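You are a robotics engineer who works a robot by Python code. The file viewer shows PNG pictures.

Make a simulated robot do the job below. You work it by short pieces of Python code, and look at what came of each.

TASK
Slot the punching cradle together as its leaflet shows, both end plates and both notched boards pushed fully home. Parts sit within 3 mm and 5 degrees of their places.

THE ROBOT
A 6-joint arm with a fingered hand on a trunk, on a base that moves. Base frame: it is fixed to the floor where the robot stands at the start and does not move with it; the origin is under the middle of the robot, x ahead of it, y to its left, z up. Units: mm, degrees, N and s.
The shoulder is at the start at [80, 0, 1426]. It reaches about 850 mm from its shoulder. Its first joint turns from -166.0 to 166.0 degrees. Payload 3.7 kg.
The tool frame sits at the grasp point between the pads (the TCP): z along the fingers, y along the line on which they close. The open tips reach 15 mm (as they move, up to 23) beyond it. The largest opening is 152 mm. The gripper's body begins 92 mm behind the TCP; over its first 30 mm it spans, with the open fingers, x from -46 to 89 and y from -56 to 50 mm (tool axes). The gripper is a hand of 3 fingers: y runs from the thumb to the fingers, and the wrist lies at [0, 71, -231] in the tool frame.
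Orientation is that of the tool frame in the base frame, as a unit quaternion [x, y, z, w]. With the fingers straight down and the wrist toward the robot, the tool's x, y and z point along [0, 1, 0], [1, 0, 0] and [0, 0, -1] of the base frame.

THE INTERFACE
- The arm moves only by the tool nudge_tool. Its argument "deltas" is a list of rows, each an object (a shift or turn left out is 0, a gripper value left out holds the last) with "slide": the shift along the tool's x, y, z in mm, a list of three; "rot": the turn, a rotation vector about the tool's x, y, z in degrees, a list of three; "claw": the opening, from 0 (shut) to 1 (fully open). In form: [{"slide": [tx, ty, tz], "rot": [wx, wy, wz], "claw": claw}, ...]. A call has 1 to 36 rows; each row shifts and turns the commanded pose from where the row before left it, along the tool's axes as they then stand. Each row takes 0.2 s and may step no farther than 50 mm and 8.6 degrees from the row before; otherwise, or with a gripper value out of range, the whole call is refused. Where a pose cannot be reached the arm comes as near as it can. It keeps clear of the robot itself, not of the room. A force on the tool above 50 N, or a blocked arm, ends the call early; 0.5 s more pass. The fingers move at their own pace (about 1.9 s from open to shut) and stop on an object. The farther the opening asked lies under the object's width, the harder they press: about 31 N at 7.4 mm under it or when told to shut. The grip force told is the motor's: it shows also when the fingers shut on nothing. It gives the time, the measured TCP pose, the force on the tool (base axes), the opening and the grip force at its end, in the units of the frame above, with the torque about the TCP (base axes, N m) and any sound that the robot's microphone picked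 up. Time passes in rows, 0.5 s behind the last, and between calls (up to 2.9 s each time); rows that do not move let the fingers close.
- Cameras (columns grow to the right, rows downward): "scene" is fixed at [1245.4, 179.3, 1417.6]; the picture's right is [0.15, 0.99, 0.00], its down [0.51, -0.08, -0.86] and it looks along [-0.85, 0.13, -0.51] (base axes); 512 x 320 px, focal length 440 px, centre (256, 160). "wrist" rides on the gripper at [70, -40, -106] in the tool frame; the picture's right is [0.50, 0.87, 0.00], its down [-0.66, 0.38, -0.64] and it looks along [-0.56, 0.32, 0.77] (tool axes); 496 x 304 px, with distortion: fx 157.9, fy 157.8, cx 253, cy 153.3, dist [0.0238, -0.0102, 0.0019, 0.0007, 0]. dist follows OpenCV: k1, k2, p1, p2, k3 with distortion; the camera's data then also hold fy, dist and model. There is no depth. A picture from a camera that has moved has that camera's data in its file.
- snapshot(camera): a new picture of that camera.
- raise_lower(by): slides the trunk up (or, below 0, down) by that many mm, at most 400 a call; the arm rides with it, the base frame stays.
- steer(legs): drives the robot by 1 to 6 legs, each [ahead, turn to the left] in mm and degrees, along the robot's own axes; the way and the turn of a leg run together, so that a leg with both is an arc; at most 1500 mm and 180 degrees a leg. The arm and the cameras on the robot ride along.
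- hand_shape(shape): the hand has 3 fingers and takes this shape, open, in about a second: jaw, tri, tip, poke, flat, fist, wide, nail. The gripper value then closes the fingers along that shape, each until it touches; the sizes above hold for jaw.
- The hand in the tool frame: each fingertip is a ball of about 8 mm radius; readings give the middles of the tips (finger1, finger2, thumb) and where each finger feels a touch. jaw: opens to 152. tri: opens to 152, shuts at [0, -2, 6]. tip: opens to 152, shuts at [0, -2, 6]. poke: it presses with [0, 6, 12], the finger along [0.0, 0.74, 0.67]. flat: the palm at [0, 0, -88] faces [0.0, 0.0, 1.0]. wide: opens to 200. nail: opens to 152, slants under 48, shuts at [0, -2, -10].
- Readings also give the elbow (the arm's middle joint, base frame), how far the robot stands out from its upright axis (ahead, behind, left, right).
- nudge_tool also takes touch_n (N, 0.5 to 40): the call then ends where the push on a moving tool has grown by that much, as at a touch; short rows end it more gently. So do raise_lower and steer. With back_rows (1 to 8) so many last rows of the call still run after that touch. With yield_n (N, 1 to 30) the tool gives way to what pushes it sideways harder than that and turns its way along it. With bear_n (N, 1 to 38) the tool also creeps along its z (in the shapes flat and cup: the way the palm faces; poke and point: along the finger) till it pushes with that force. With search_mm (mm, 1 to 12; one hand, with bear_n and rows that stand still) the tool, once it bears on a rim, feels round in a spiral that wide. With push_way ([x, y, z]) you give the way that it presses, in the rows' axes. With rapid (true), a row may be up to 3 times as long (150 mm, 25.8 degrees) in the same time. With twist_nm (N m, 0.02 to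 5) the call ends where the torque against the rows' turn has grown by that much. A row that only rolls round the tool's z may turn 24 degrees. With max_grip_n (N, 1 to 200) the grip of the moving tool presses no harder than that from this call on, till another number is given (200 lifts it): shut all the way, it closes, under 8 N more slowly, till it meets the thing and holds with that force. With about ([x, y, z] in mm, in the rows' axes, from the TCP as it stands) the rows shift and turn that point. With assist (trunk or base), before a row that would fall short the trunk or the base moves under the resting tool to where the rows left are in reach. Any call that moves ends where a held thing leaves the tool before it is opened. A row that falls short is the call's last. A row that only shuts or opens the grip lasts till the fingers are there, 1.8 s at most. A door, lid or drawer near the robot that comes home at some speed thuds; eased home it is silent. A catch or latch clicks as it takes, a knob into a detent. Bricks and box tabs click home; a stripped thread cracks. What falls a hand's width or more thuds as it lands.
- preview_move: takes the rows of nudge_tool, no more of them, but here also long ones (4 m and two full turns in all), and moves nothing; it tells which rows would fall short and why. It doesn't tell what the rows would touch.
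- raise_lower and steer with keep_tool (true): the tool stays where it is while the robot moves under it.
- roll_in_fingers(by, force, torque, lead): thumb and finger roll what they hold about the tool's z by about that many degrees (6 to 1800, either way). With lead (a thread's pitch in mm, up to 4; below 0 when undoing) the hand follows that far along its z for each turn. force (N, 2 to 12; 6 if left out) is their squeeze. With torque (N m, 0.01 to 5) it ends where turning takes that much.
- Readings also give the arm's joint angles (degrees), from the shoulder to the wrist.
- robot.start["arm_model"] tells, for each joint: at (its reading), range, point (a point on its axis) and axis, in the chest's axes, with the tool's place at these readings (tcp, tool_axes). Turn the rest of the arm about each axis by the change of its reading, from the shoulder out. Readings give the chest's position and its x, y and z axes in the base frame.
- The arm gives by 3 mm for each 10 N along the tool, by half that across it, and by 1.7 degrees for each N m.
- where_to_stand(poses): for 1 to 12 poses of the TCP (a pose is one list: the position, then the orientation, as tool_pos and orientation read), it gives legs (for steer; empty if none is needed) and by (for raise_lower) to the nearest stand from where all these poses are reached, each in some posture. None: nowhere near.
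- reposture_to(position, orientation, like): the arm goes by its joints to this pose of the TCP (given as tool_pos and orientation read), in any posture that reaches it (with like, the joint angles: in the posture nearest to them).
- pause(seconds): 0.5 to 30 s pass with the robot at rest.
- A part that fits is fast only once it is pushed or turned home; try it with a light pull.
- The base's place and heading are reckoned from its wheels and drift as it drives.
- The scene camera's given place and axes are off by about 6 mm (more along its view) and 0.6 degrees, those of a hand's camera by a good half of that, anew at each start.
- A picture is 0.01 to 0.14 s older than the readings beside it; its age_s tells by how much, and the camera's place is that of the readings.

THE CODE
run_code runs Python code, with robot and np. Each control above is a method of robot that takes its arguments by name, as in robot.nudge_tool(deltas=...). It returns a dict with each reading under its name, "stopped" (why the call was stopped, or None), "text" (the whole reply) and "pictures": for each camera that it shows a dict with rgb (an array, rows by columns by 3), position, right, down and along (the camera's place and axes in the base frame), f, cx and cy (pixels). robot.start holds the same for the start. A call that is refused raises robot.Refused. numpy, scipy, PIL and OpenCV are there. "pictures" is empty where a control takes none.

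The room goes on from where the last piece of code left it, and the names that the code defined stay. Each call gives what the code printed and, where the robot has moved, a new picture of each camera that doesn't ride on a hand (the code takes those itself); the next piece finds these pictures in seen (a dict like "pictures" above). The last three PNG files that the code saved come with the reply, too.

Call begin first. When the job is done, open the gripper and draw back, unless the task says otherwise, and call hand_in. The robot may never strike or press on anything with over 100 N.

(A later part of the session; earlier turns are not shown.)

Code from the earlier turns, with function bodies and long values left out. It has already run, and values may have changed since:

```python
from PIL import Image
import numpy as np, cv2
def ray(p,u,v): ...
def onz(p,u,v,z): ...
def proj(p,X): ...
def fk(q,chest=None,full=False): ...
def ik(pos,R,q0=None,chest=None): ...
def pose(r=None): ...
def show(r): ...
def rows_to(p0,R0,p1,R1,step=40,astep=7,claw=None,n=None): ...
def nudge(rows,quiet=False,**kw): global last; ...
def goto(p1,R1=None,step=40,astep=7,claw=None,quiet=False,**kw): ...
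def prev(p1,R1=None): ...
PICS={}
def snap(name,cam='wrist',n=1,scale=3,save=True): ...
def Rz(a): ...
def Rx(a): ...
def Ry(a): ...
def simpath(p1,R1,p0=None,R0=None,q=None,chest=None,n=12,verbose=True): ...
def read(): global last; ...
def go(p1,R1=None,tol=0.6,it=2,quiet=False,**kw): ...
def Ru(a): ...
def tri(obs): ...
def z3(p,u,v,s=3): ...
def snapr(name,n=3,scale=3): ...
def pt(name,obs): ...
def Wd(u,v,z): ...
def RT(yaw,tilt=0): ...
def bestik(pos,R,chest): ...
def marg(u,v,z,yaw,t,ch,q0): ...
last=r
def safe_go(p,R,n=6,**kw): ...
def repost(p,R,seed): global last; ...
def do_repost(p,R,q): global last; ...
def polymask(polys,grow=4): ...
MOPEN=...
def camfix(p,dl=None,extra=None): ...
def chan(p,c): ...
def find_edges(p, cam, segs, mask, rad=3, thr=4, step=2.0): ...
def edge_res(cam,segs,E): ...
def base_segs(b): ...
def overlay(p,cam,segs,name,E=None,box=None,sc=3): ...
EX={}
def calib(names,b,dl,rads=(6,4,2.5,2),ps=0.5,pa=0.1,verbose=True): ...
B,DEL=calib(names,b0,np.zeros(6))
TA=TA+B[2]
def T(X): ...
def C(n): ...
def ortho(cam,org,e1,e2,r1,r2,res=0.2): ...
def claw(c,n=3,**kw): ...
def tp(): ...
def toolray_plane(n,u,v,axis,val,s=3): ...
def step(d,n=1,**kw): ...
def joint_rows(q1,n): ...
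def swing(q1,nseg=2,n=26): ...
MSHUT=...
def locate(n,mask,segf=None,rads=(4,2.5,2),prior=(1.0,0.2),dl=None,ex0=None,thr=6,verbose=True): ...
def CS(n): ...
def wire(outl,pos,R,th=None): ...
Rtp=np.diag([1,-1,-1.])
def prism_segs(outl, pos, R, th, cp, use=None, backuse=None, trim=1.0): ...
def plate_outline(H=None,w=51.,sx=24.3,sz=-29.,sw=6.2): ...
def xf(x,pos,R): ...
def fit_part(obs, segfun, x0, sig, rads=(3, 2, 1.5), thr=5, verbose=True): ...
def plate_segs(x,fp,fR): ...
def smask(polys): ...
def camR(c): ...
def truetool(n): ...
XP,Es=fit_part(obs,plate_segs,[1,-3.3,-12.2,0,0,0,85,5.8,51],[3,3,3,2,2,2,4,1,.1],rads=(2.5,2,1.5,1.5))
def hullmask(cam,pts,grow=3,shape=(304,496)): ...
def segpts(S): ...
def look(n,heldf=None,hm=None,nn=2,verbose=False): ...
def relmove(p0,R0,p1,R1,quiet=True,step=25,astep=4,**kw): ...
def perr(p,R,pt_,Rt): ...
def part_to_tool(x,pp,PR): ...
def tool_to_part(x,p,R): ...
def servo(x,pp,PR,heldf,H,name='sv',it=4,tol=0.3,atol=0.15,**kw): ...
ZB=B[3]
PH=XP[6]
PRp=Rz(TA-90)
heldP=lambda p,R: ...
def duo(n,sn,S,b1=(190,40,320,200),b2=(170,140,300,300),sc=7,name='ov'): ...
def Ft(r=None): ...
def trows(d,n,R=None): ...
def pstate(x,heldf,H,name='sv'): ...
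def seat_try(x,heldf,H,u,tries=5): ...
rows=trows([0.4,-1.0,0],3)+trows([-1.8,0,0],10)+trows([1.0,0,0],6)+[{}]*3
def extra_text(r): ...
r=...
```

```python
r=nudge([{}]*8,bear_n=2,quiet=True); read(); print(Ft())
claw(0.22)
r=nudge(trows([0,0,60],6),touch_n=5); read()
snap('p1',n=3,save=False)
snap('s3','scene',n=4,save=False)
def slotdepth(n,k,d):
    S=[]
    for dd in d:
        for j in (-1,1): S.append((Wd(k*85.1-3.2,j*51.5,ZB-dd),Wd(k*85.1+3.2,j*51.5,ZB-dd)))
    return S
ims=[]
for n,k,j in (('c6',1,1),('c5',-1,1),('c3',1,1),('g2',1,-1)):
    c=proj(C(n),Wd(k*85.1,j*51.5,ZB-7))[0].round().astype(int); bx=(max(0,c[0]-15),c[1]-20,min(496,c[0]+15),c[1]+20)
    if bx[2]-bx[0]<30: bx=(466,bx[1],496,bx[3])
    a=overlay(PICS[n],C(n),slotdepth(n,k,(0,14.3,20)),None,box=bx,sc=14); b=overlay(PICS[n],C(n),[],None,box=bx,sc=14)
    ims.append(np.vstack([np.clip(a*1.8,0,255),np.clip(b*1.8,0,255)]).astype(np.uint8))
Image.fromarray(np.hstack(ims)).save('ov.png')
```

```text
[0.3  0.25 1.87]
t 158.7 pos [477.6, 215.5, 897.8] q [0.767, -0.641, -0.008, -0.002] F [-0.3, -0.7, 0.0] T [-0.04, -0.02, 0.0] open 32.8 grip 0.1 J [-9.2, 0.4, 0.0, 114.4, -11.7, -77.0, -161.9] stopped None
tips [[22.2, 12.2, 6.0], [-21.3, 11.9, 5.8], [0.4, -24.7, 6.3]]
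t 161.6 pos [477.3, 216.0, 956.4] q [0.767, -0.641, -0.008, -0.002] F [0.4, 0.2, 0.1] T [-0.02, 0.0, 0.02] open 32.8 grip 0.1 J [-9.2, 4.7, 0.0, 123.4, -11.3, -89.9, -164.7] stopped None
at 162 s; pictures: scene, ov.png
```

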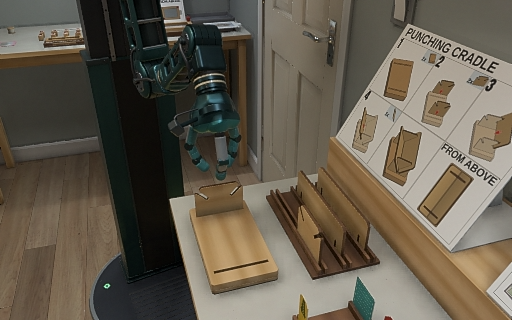

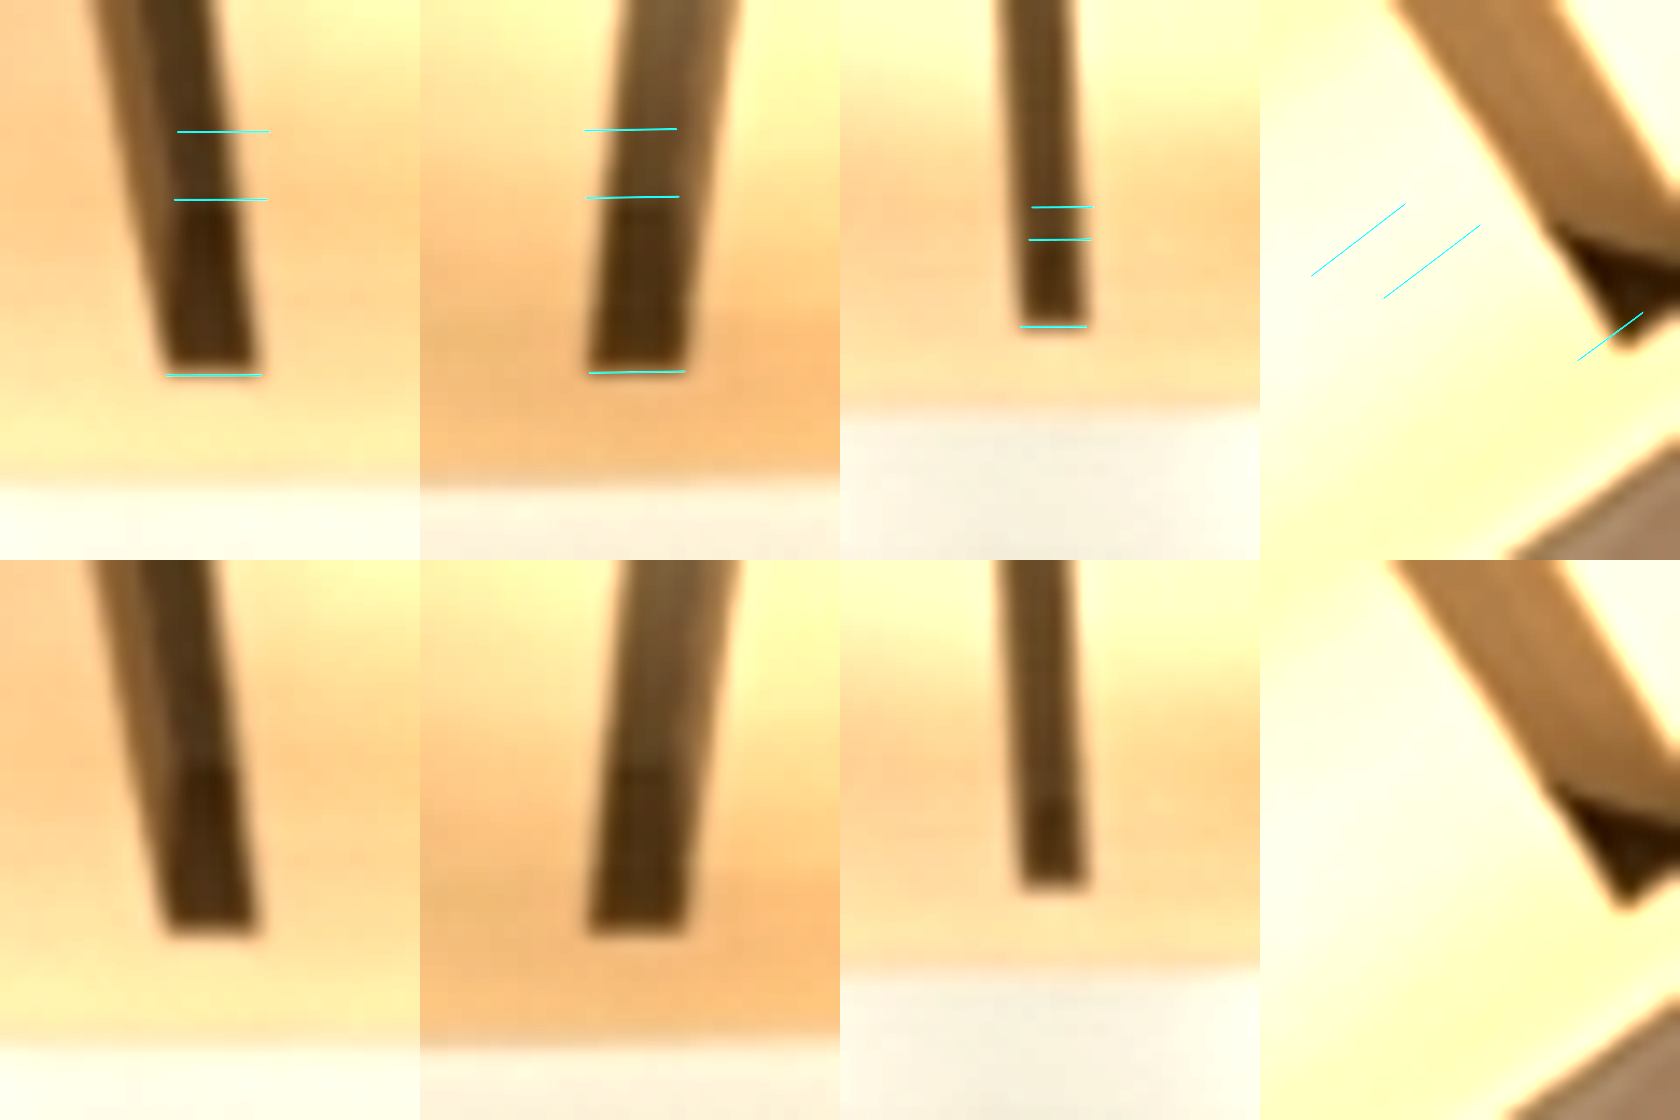

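```python
safe_go(Wd(-20,0,1010),RT(165,0),it=0)
q=repost(Wd(0,0,1010),RT(-100,0),[-5,30,0,80,35,-100,130])
if swing(q):
    safe_go(Wd(50,110,980),RT(-92,0),it=0)
    safe_go(Wd(68,137,940),RT(-90,0),it=0,claw=0.2)
    snap('g5',n=3); print(T(truetool('g5')[0]),last['fingertips'])
    S=plate_segs(np.r_[0,0,0,0,0,0,84,6,51],Wd(68,140,911),Rz(TA)@Rtp)
    overlay(PICS['g5'],C('g5'),S,'ov',box=(180,40,340,200),sc=6)
```

```text
t 163.5 pos [544.3, 225.9, 1011.1] q [-0.677, 0.736, 0.0, 0.0] F [0.1, -0.9, -1.1] T [0.02, 0.0, 0.0] open 32.8 grip 0.0 J [-8.5, 20.2, 0.0, 114.4, -21.0, -99.0, -156.5] stopped None
ik [   6.   28.    0.  100.   42. -110.  125.] 0.0
    [ -20.   -2. 1011.] [-0.  0. -1.]
    [  10.   79. 1028.] [ 0.16  0.53 -0.83]
    [  63.  107. 1069.] [ 0.48  0.71 -0.52]
    [ 111.   78. 1089.] [ 0.78  0.5  -0.37]
    [ 121.   26. 1068.] [ 0.84  0.14 -0.53]
    [  79.   -8. 1027.] [ 0.54 -0.08 -0.84]
    [  -0.   -0. 1010.] [-0. -0. -1.]
every row is in reach
t 169.1 pos [662.1, 327.1, 1086.8] q [0.343, 0.757, 0.509, 0.225] F [-0.4, 0.0, 0.0] T [0.01, -0.01, -0.02] open 33.3 grip 0.1 J [-1.3, 24.3, 0.0, 106.5, 9.9, -104.5, -15.3] stopped None
every row is in reach
t 174.8 pos [564.5, 230.0, 1011.2] q [1.0, 0.0, 0.002, -0.002] F [0.5, 0.1, 0.1] T [0.03, 0.03, 0.0] open 33.3 grip 0.2 J [6.2, 28.2, 0.0, 100.2, 42.0, -110.6, 125.6] stopped None
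t 177.1 pos [596.5, 348.2, 978.6] q [0.998, 0.067, -0.002, -0.001] F [0.3, 1.4, 0.4] T [-0.03, -0.02, 0.01] open 33.3 grip 0.0 J [-6.0, 39.0, 0.0, 71.9, 37.9, -94.9, 117.3] stopped None
t 178.5 pos [609.7, 374.5, 941.6] q [0.996, 0.087, 0.002, 0.0] F [0.6, -0.3, 0.3] T [0.0, 0.0, -0.03] open 29.9 grip 0.1 J [-8.0, 43.6, 0.0, 54.7, 37.7, -84.9, 109.1] stopped None
[[ 67.07 134.47 940.38]] [[20.5, 13.0, 6.4], [-19.4, 12.3, 5.9], [-0.3, -23.9, 6.6]]
at 178 s; pictures: scene, g5.png, ov.png
```

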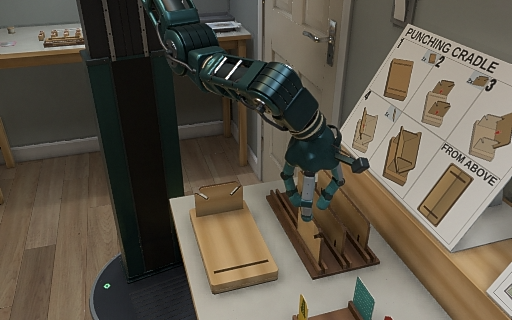

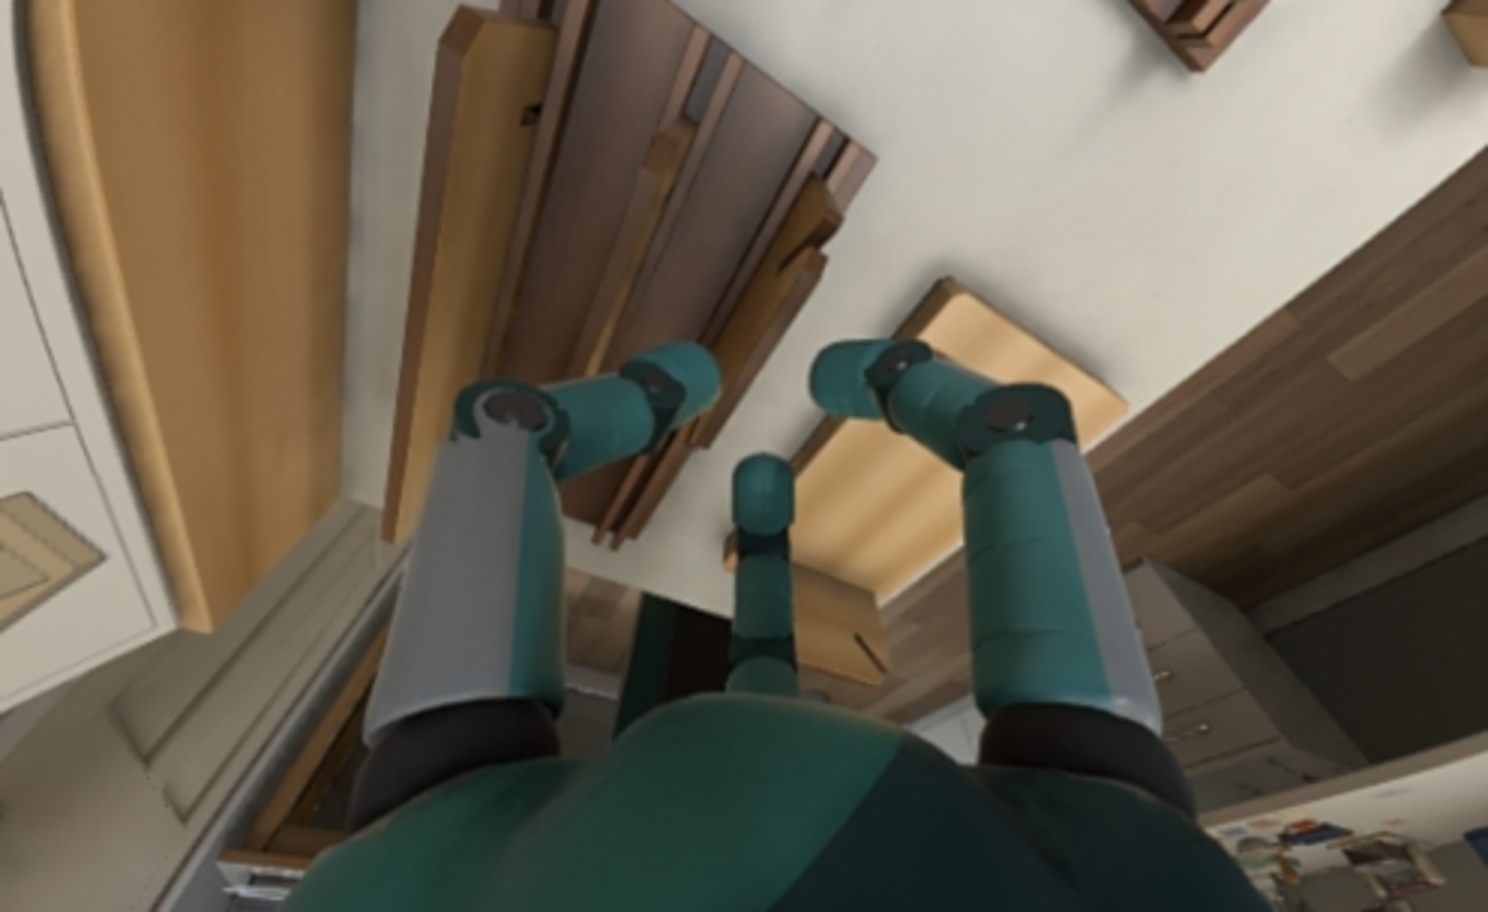

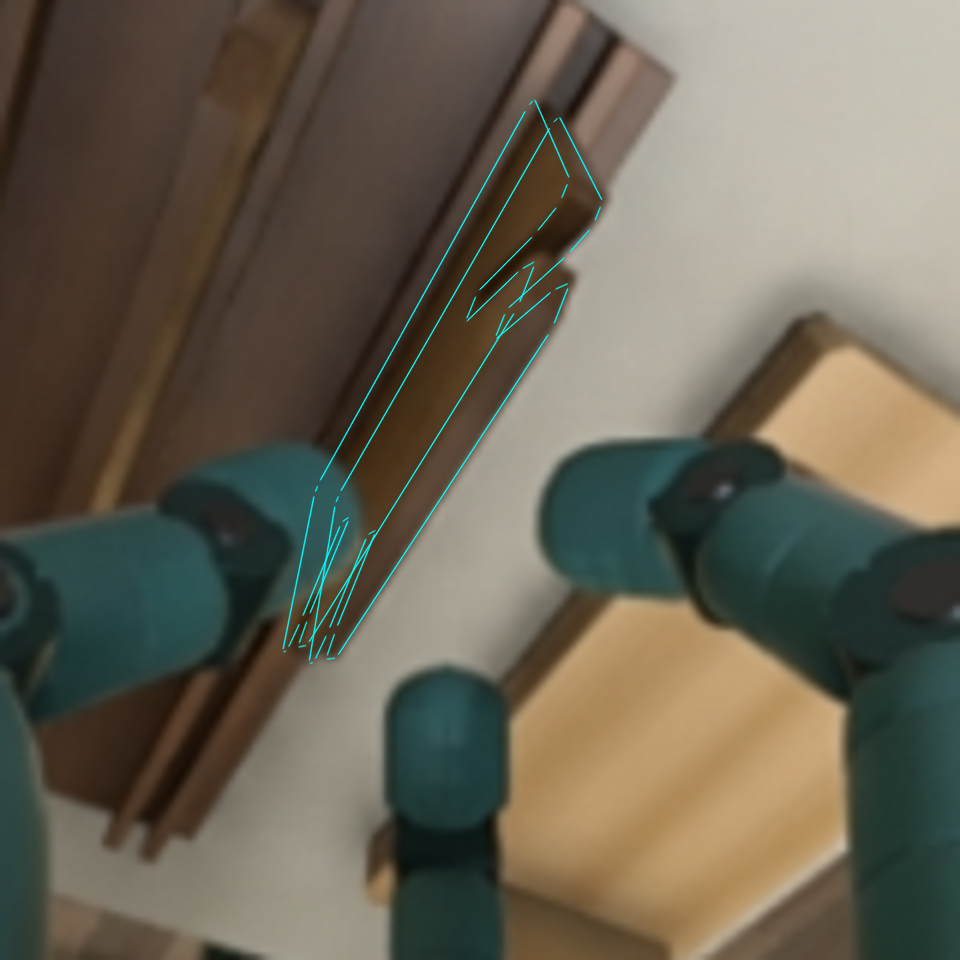

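```python
p,R=truetool('g5')
r=relmove(p,R,Wd(68.3,136.8,899.5),RT(-90,0),step=8,touch_n=4)
snap('g6',n=2,save=False); print(T(truetool('g6')[0]))
if not r['stopped']:
    r=claw(0.0,n=4); print([l for l in r['text'].split('\n') if l.startswith('touch')],Ft())
    r=nudge(trows([0,0,30],6),touch_n=8); read()
    snap('g7',n=3)
```

```text
[[ 67.94 138.66 901.46]]
t 182.9 pos [609.1, 377.6, 900.9] q [0.996, 0.087, 0.002, 0.0] F [-0.2, -1.8, 0.2] T [-0.02, -0.01, -0.01] open 7.2 grip 31.2 J [-8.3, 45.0, 0.0, 43.4, 38.6, -76.8, 103.2] stopped None
tips [[5.0, 2.8, 3.3], [-4.1, 2.6, 3.4], [0.5, -13.0, 5.9]]
['touch: [-, -, [-0.3, -7.6, 5.8]]'] [0.1  0.01 0.24]
t 184.7 pos [607.9, 378.3, 930.8] q [0.996, 0.087, 0.002, 0.0] F [0.5, -1.0, -0.7] T [0.02, 0.0, -0.03] open 7.1 grip 30.8 J [-8.5, 44.0, 0.0, 51.5, 37.8, -82.4, 107.8] stopped None
at 185 s; pictures: scene, g7.png
```

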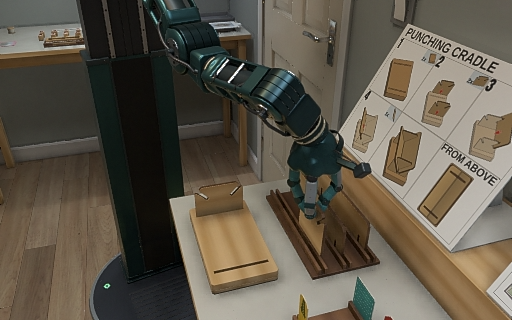

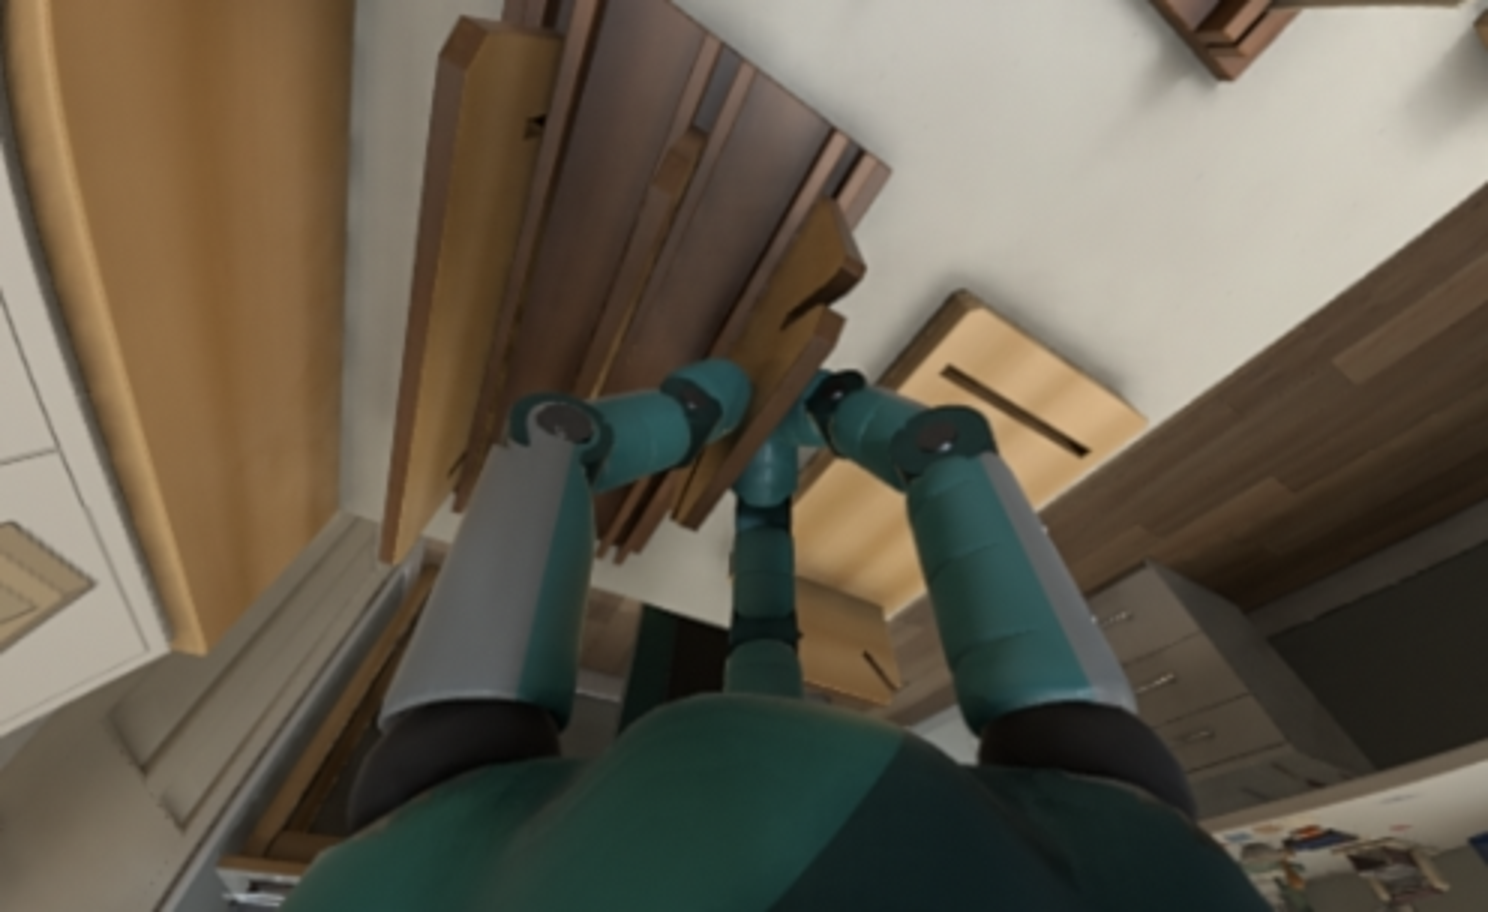

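```python
safe_go(Wd(66,130,985),RT(-90,0),it=0,step=20)
safe_go(Wd(10,0,1015),RT(-100,0),it=0,step=30)
q=repost(Wd(10,0,1015),RT(165,0),[-6,23,0,109,-20,-96,-157])
if swing(q):
    safe_go(Wd(81,0,950),RT(180,0),it=0,step=25,astep=4)
    P1pts=segpts(plate_segs(np.r_[0,0,0,0,0,0,84,6,51],Wd(-85.1,0,911.3),PRp@Rtp))
    STATIC=[P1pts]
    XP1=XP.copy(); XP=np.r_[0,-4,-10,0,0,0,83.7,6,51.1]
    look('h2',heldP,nn=4,verbose=True); snap('s4','scene',n=4,save=False)
    tc=proj(CS('s4'),truetool('h2')[0])[0]; print(tc)
    ms=smask([np.array([(-20,-30),(20,-30),(20,-8),(9,-4),(9,11),(-9,11),(-9,-4),(-20,-4)])+tc])
    obs=[('h2',C('h2'),MSHUT,*truetool('h2')),('g7',C('g7'),MSHUT,*truetool('g7')),('s4',CS('s4'),ms,*truetool('h2'))]
    XP,Es=fit_part(obs,plate_segs,XP,[3,3,3,2,2,2,.1,.1,.1],rads=(3,2,1.5,1.5))
    Image.fromarray(np.hstack([overlay(PICS[o[0]],o[1],plate_segs(XP,o[3],o[4]),None,E,box=b,sc=7) for o,E,b in zip(obs,Es,((210,40,310,200),(210,40,310,200),(190,150,290,310)))])).save('ov.png')
```

```text
t 186.8 pos [608.1, 368.3, 985.4] q [0.996, 0.084, -0.002, -0.001] F [-0.2, -0.6, -0.9] T [-0.03, -0.03, 0.03] open 7.1 grip 30.6 J [-7.4, 44.2, 0.0, 63.2, 37.9, -92.4, 114.9] stopped None
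t 188.9 pos [575.7, 233.7, 1018.1] q [1.0, -0.003, 0.0, 0.001] F [-0.8, 0.4, -0.4] T [0.0, 0.0, -0.01] open 7.1 grip 30.8 J [6.0, 30.4, 0.0, 97.5, 41.4, -110.2, 125.6] stopped None
ik [  -7.   24.    0.  108.  -20.  -96. -156.] 0.0
    [  11.    2. 1018.] [-0. -0. -1.]
    [  93.   -6. 1034.] [ 0.54 -0.08 -0.84]
    [ 139.   26. 1075.] [ 0.84  0.13 -0.53]
    [ 132.   78. 1096.] [ 0.79  0.49 -0.37]
    [  88.  108. 1075.] [ 0.49  0.7  -0.52]
    [  38.   81. 1033.] [ 0.16  0.53 -0.83]
    [  10.    0. 1015.] [-0.  0. -1.]
every row is in reach
t 194.6 pos [681.1, 329.4, 1093.8] q [0.345, 0.751, 0.515, 0.228] F [0.6, -0.1, -0.2] T [-0.02, -0.01, 0.03] open 7.0 grip 30.8 J [-0.7, 27.1, 0.0, 102.6, 10.5, -102.7, -15.5] stopped None
every row is in reach
t 200.2 pos [575.3, 231.0, 1012.8] q [-0.676, 0.737, -0.001, -0.002] F [-0.8, -0.5, -0.6] T [-0.04, 0.01, -0.02] open 7.0 grip 30.9 J [-7.4, 24.3, 0.0, 107.7, -20.5, -96.5, -156.5] stopped None
t 202.5 pos [642.7, 241.3, 951.6] q [0.763, -0.646, -0.001, -0.002] F [0.7, 0.2, -0.7] T [0.01, -0.03, 0.03] open 7.0 grip 30.8 J [-2.4, 28.9, 0.0, 84.6, -8.5, -74.1, -167.4] stopped None
locate h2 31 0.03 [-0.54  0.23  0.24 -0.03 -0.03 -0.03]
[239.01 216.22]
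fit [  1.36  -5.74 -13.04   0.89   1.17   0.12  83.65   5.8   51.17] 
 sd [0.1  0.06 0.15 0.05 0.12 0.07 0.09 0.06 0.06]
   h2 153 0.18
   g7 97 0.32
   s4 138 0.26
at 202 s; pictures: scene
```

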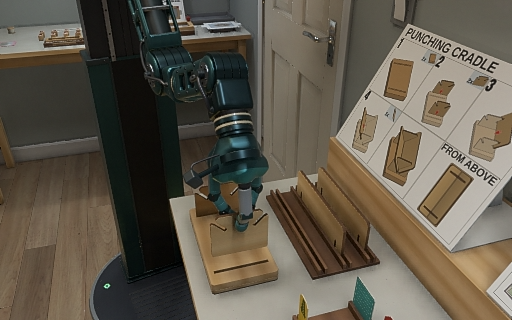

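```python
def hullmask(cam,pts,grow=3,shape=(304,496)):
    m=np.zeros(shape,np.uint8); Xc=pts-cam['position']
    ok=np.hypot(Xc@cam['right'],Xc@cam['down'])<2.0*(Xc@cam['along'])
    if ok.sum()<3: return m>0
    x=proj(cam,pts[ok]); cv2.fillConvexPoly(m,cv2.convexHull(np.clip(x,-2000,2000).round().astype(np.int32)),1)
    return cv2.dilate(m,np.ones((2*grow+1,)*2,np.uint8))>0
look('h2',heldP,nn=4,verbose=True)
overlay(PICS['h2'],C('h2'),base_segs(B)+heldP(*truetool('h2')),'ova')
Image.open('ov.png').save('ovb.png')
```

```text
locate h2 2 0.04 [-0.35  0.24 -0.02 -0.02 -0.03 -0.02]
at 202 s; pictures: ova.png
```

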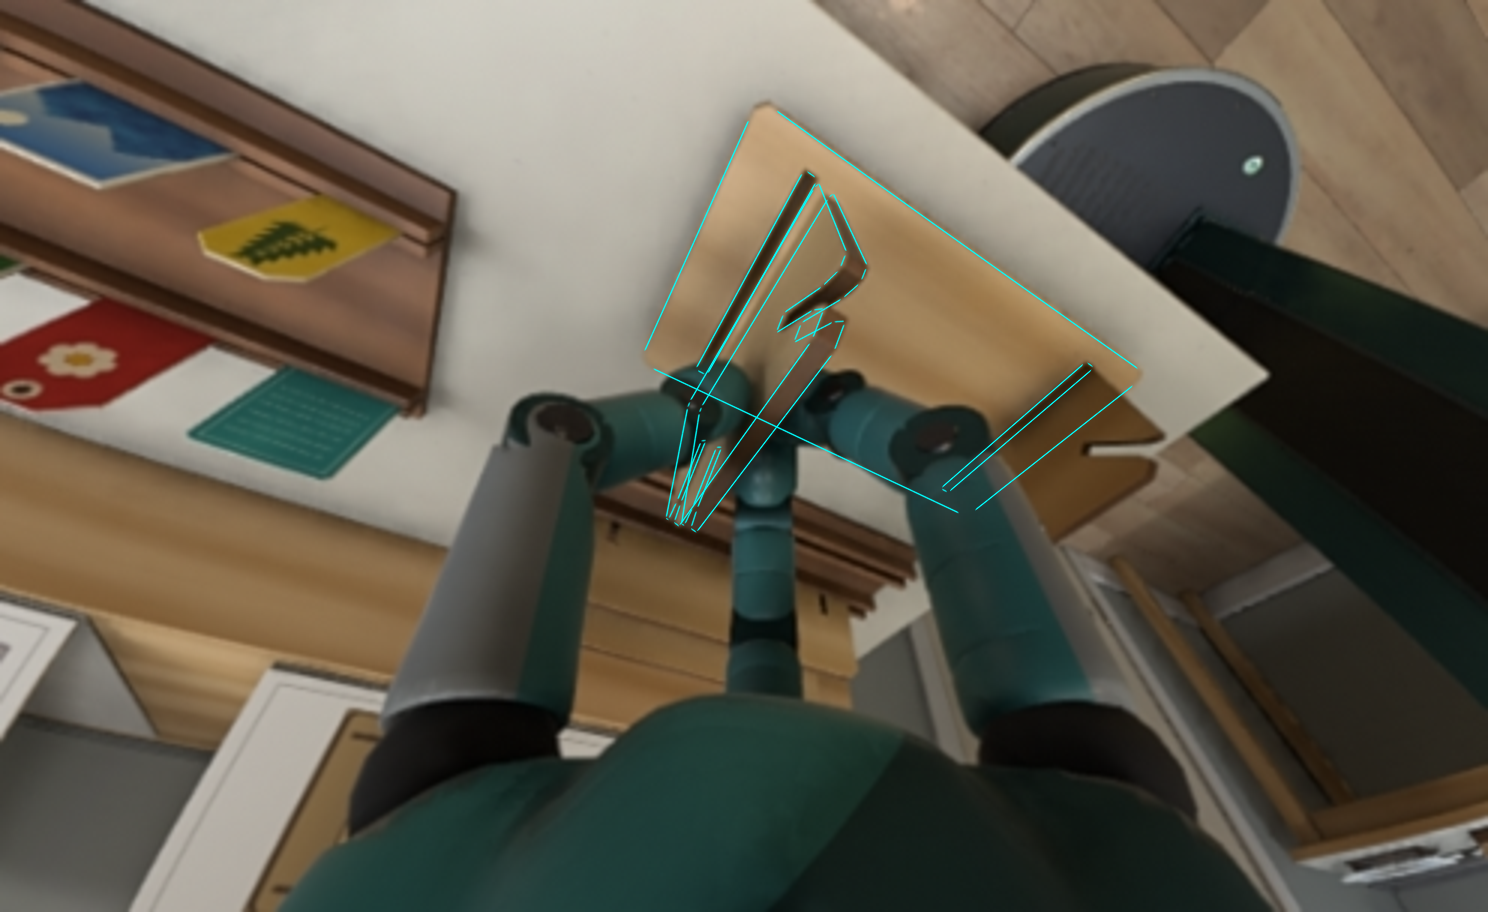

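```python
ZT=817.5
_bs=base_segs
def base_segs2(b,zt=None):
    zt=ZT if zt is None else zt
    S=_bs(b); u0,v0,yaw,z,s,w_,l,L,Wb=b
    R=Rz(TA+yaw); c=Wd(u0,v0,zt); f=lambda a,b_:c+R@np.array([a,b_,0.]); eu,ev=R[:,0],R[:,1]
    for k in (-1,1):
        S.append((f(k*L,-Wb+8),f(k*L,Wb-8),-k*eu,'w',1,lambda cp,k=k:k*((cp-c)@eu)>L+2))
        S.append((f(-L+8,k*Wb),f(L-8,k*Wb),-k*ev,'w',1,lambda cp,k=k:k*((cp-c)@ev)>Wb+2))
    return S
obs=[(n,C(n),MOPEN,None,None) for n in ('c1','c2','c3','c9','c10')]
x,Es=fit_part(obs,lambda x,a,b:base_segs2(B,x[0])[16:],[817.5],[5],rads=(4,2,2))
ZT=x[0]; base_segs=base_segs2
def look(n,heldf=None,hm=None,nn=2,verbose=False):
    snap(n,n=nn,save=False); EX.pop(n,None)
    m=(MSHUT if hm is None else hm).copy()
    if heldf: m|=hullmask(C(n),segpts(heldf(*truetool(n))),2)
    for pts in STATIC: m|=hullmask(C(n),pts,3)
    ex,E=locate(n,m,verbose=verbose,prior=(1.0,0.15),rads=(3,2,2)); PICS[n]['E']=E
    return truetool(n)
look('h2',heldP,nn=4,verbose=True)
obs=[('h2',C('h2'),MSHUT,*truetool('h2')),('g7',C('g7'),MSHUT,*truetool('g7')),('s4',CS('s4'),ms,*truetool('h2'))]
XP,Es=fit_part(obs,plate_segs,np.r_[0,-4.5,-10,0,0,0,83.7,6,51.1],[3,3,3,2,2,2,.1,.1,.1],rads=(3,2,1.5,1.5))
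Image.fromarray(np.hstack([overlay(PICS[o[0]],o[1],plate_segs(XP,o[3],o[4]),None,E,box=b,sc=7) for o,E,b in zip(obs,Es,((210,40,300,200),(210,40,300,200),(195,150,285,310)))])).save('ov.png')
overlay(PICS['h2'],C('h2'),base_segs(B),'ova',E=PICS['h2']['E'])
```

```text
fit [817.5] 
 sd [5.]
numpy/_core/fromnumeric.py:3860: RuntimeWarning: Mean of empty slice.
  return _methods._mean(a, axis=axis, dtype=dtype,
numpy/_core/_methods.py:144: RuntimeWarning: invalid value encountered in scalar divide
  ret = ret.dtype.type(ret / rcount)
   c1 0 nan
   c2 0 nan
   c3 0 nan
   c9 0 nan
   c10 0 nan
locate h2 133 0.05 [-0.41  0.51 -0.64  0.02 -0.04 -0.  ]
fit [  1.16  -5.48 -12.31   0.95   1.04   0.21  83.67   5.84  51.27] 
 sd [0.1  0.07 0.16 0.05 0.13 0.07 0.09 0.06 0.06]
   h2 155 0.21
   g7 99 0.31
   s4 136 0.28
at 202 s; pictures: ov.png, ova.png
```

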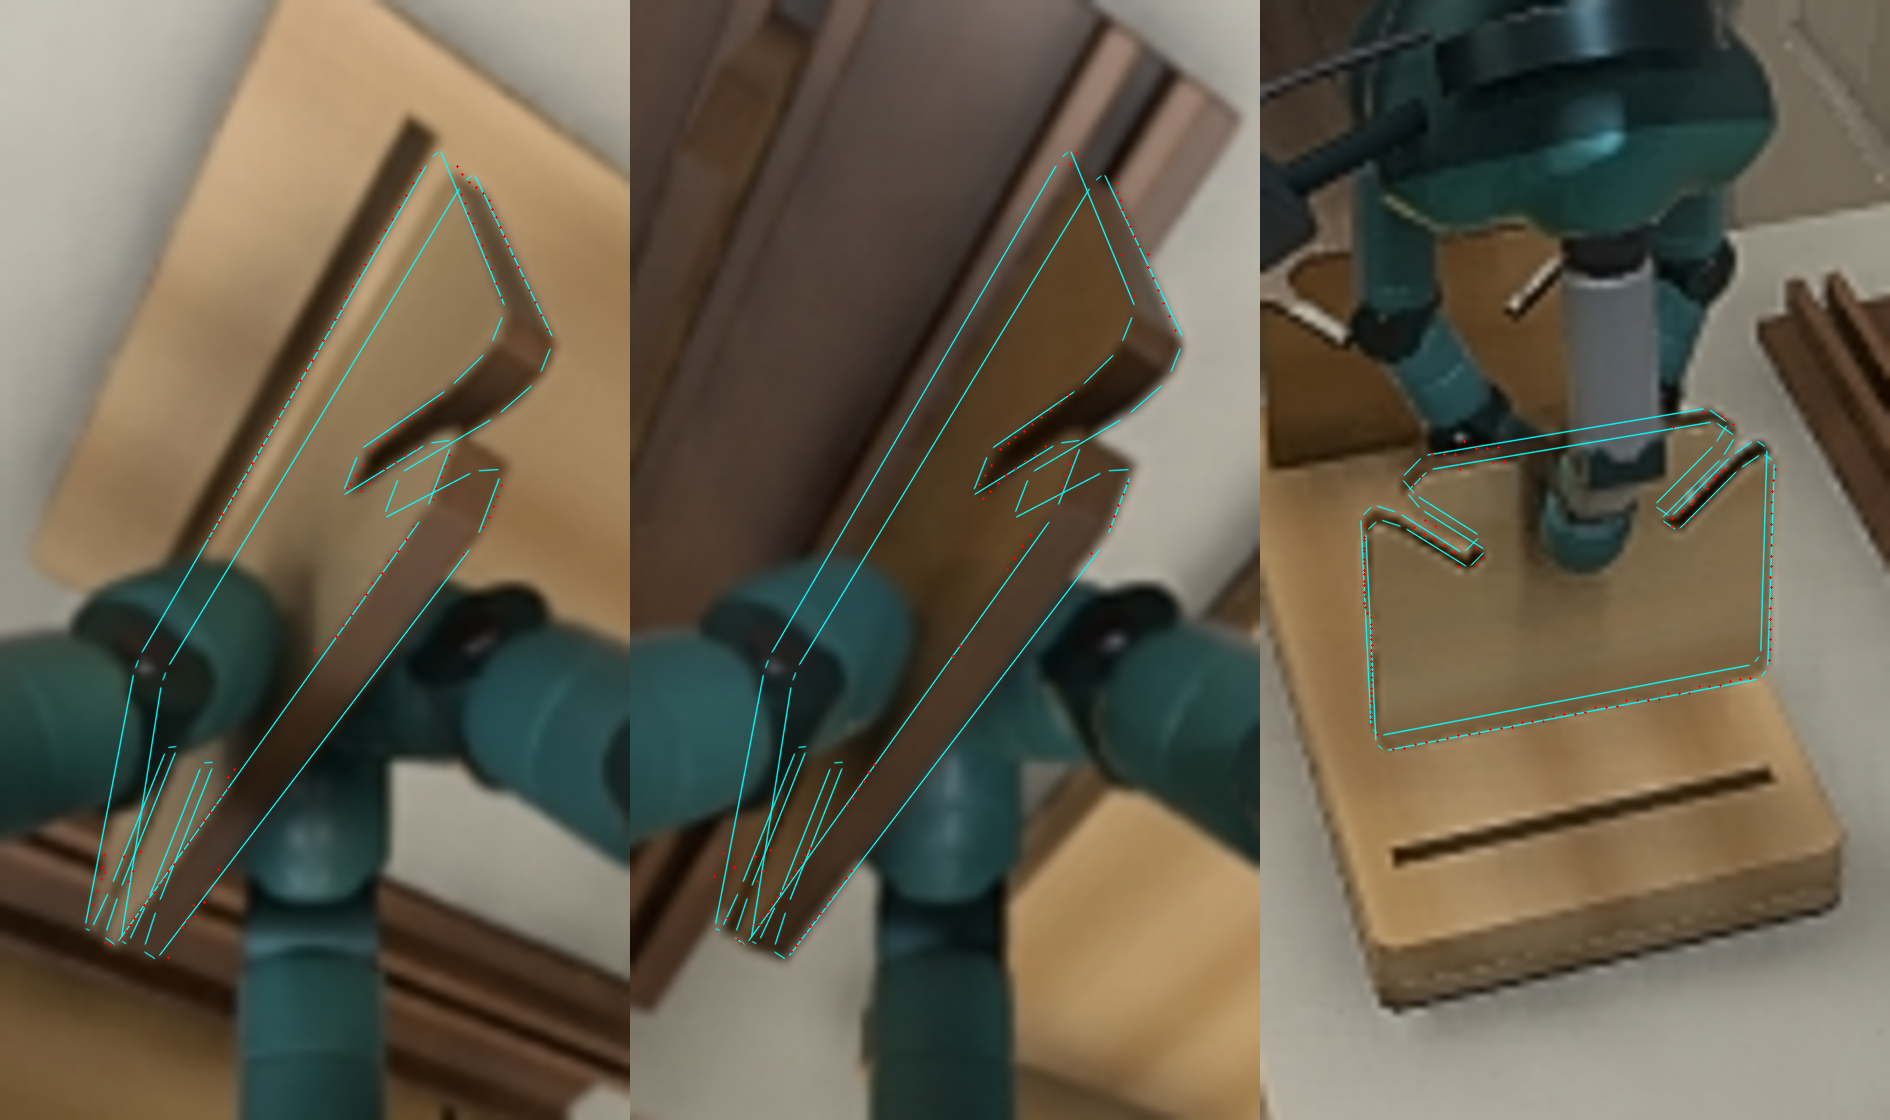

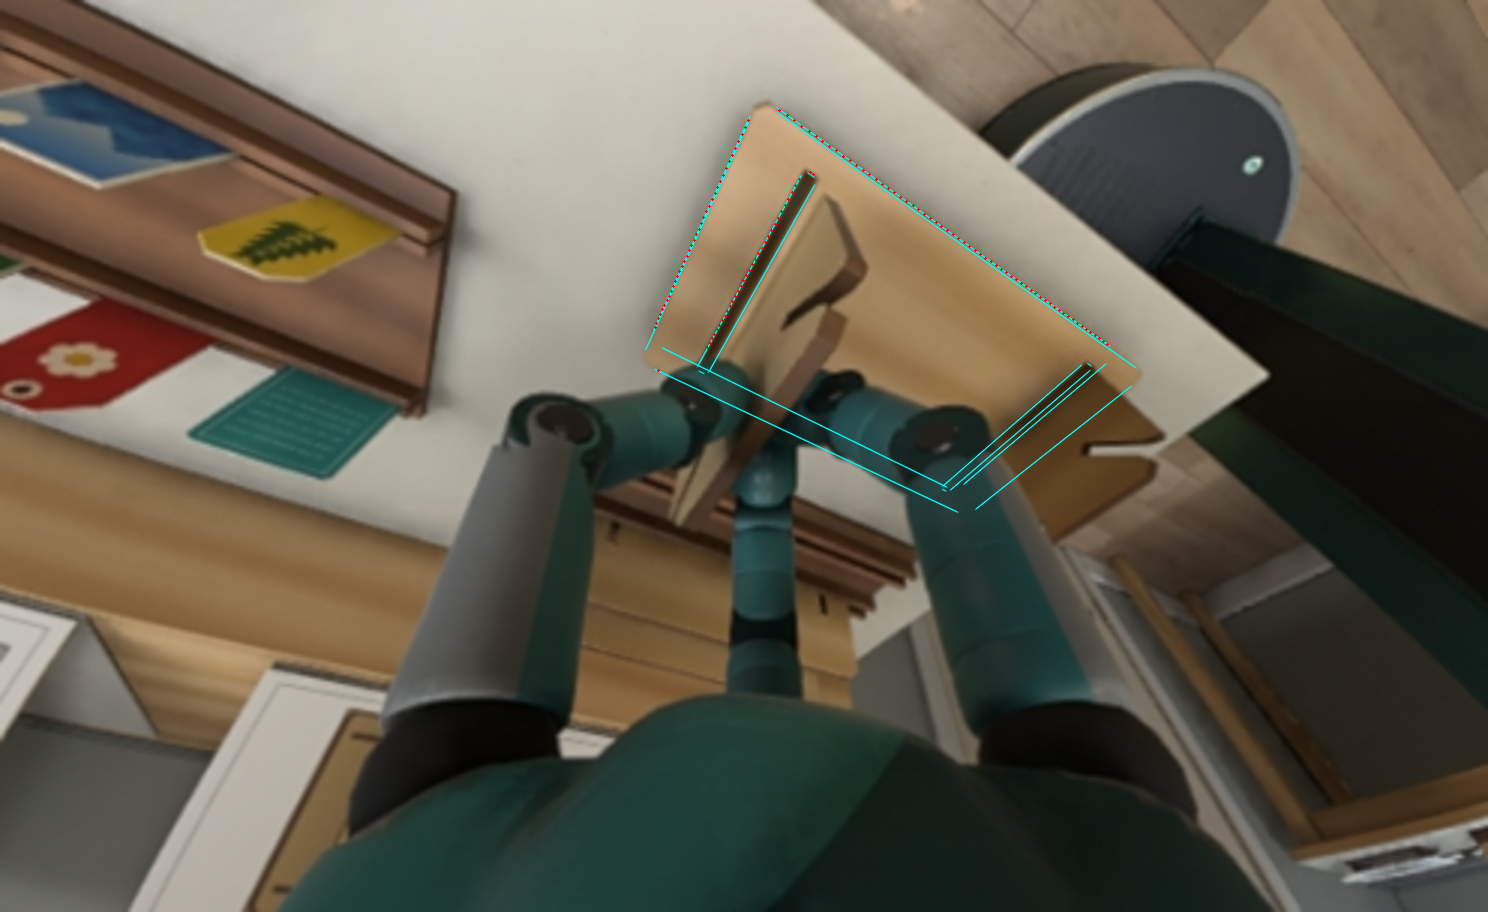

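```python
obs=[(n,C(n),MOPEN,None,None) for n in ('c1','c2','c3','c10')]
x,Es=fit_part(obs,lambda x,a,b:base_segs2(B,x[0])[12:],[817.5],[5],rads=(4,2,2)); ZT=x[0]
p,R=truetool('h2'); relmove(p,R,Wd(130,0,955),RT(178,0))
look('h3',heldP,nn=4,verbose=True); snap('s5','scene',n=4,save=False)
tc=proj(CS('s5'),truetool('h3')[0])[0]
ms5=smask([np.array([(-20,-30),(20,-30),(20,-8),(10,-4),(10,12),(-10,12),(-10,-4),(-20,-4)])+tc])
obs=[('h3',C('h3'),MSHUT,*truetool('h3')),('s4',CS('s4'),ms,*truetool('h2')),('s5',CS('s5'),ms5,*truetool('h3'))]
XP,Es=fit_part(obs,plate_segs,np.r_[0,-4.5,-10,-0.7,0,0,83.7,6,51.1],[3,3,3,2,2,2,.1,.1,.1],rads=(3,2,1.5,1.5))
Image.fromarray(np.hstack([overlay(PICS[o[0]],o[1],plate_segs(XP,o[3],o[4]),None,E,box=b,sc=7) for o,E,b in zip(obs,Es,((210,40,300,200),(195,150,285,310),(200,150,290,310)))])).save('ov.png')
```

```text
fit [825.67] 
 sd [0.19]
   c1 50 0.1
   c2 60 0.25
   c3 60 0.16
   c10 14 0.19
locate h3 81 0.06 [ 0.24  0.05 -0.66  0.02 -0.03  0.09]
fit [ 0.86 -4.53 -9.79 -1.    0.28  0.26 83.82  6.   51.11] 
 sd [0.11 0.08 0.15 0.05 0.13 0.08 0.09 0.08 0.06]
   h3 141 0.15
   s4 135 0.31
   s5 125 0.29
at 204 s; pictures: scene, ov.png
```

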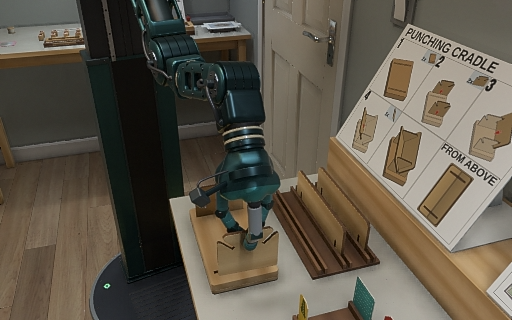

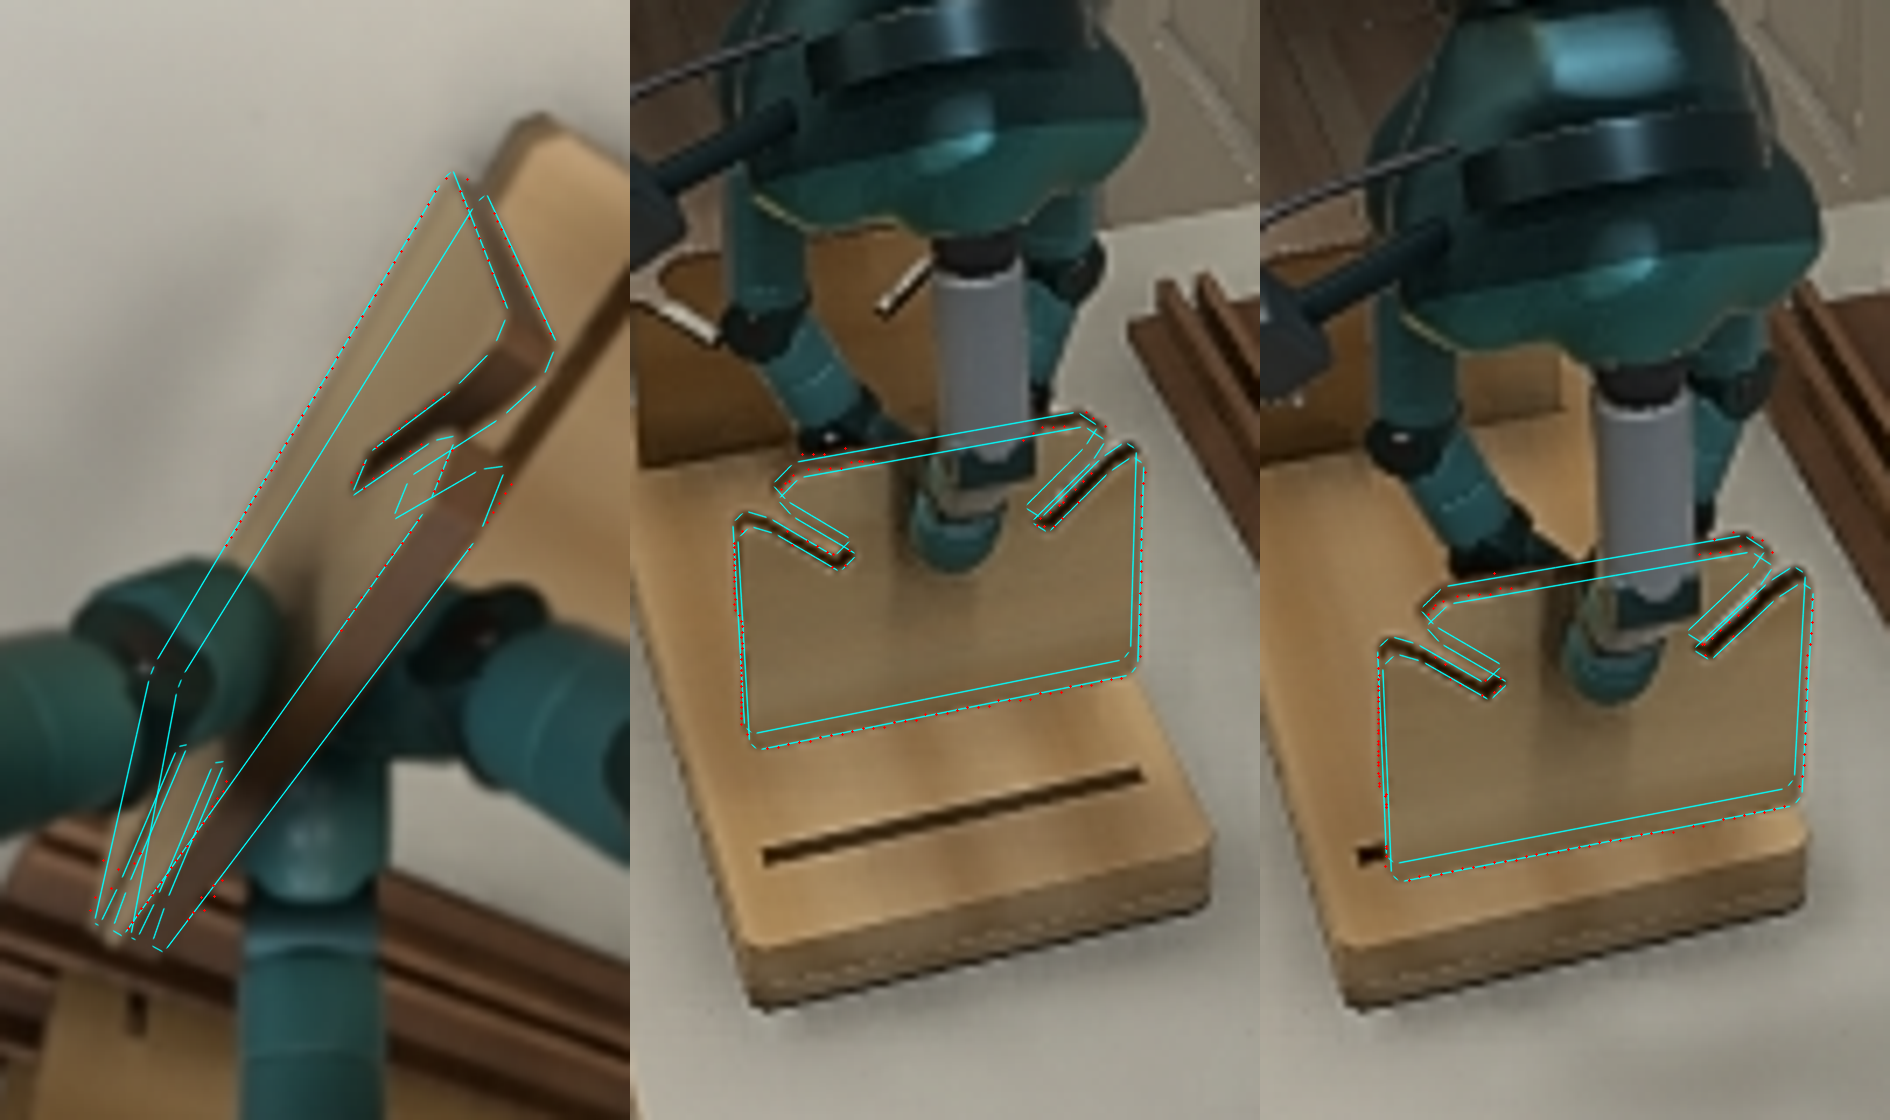

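```python
def base_segs2(b,zt=None):
    zt=ZT if zt is None else zt
    S=_bs(b); u0,v0,yaw,z,s,w_,l,L,Wb=b
    R=Rz(TA+yaw); c=Wd(u0,v0,zt); f=lambda a,b_:c+R@np.array([a,b_,0.]); eu,ev=R[:,0],R[:,1]
    for k in (-1,1):
        S.append((f(k*L,-Wb+8),f(k*L,Wb-8),-k*eu,'b',-1,lambda cp,k=k:k*((cp-c)@eu)>L+2))
        S.append((f(-L+8,k*Wb),f(L-8,k*Wb),-k*ev,'b',-1,lambda cp,k=k:k*((cp-c)@ev)>Wb+2))
    return S
base_segs=base_segs2
for o in [(n,C(n),MOPEN,None,None) for n in ('c2','c3','c10')]+[('s1',CS('s1'),None,None,None)]:
    x,Es=fit_part([o],lambda x,a,b:base_segs2(B,x[0])[12:],[820],[5],rads=(3,2,2))
ZT=820.
PH=XP[6]
servo(XP,Wd(85.05,0,ZB+25+PH),PRp,heldP,PH,it=1)
servo(XP,Wd(85.05,0,ZB+4+PH),PRp,heldP,PH,it=2,tol=.6,atol=.3)
snap('s2','scene',n=3,save=False)
duo('sv','s2',heldP(*truetool('sv'))+base_segs(B),b2=(180,160,310,320)); duo('sv','s2',[],name='ov2',b2=(180,160,310,320))
```

```text
fit [817.7] 
 sd [0.32]
   c2 60 0.12
fit [816.56] 
 sd [0.35]
   c3 60 0.17
fit [818.74] 
 sd [0.18]
   c10 60 0.07
fit [818.13] 
 sd [0.14]
   s1 89 0.16
 lead-edge err [46.79 -0.64 11.72] ang [-0.12  1.33 -2.11] ex [ 0.33 -0.09  0.52 -0.07 -0.15  0.21]
 lead-edge err [-0.54  1.2  -5.03] ang [ 0.08  0.48 -0.07] ex [ 0.37 -1.35  4.39 -0.23  0.08  0.23]
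 lead-edge err [-0.51  1.19 15.92] ang [ 0.07  0.48 -0.06] ex [ 0.33 -1.39  4.41 -0.23  0.09  0.22]
 lead-edge err [ 0.22 -1.59  5.85] ang [-0.26 -0.47 -0.14] ex [ 1.01  0.73  0.52 -0.08 -0.11  0.28]
 lead-edge err [1.43 0.42 1.77] ang [-0.06  0.01 -0.1 ] ex [ 0.69  0.47  0.33 -0.06 -0.06  0.18]
at 208 s; pictures: scene, ov.png, ov2.png
```

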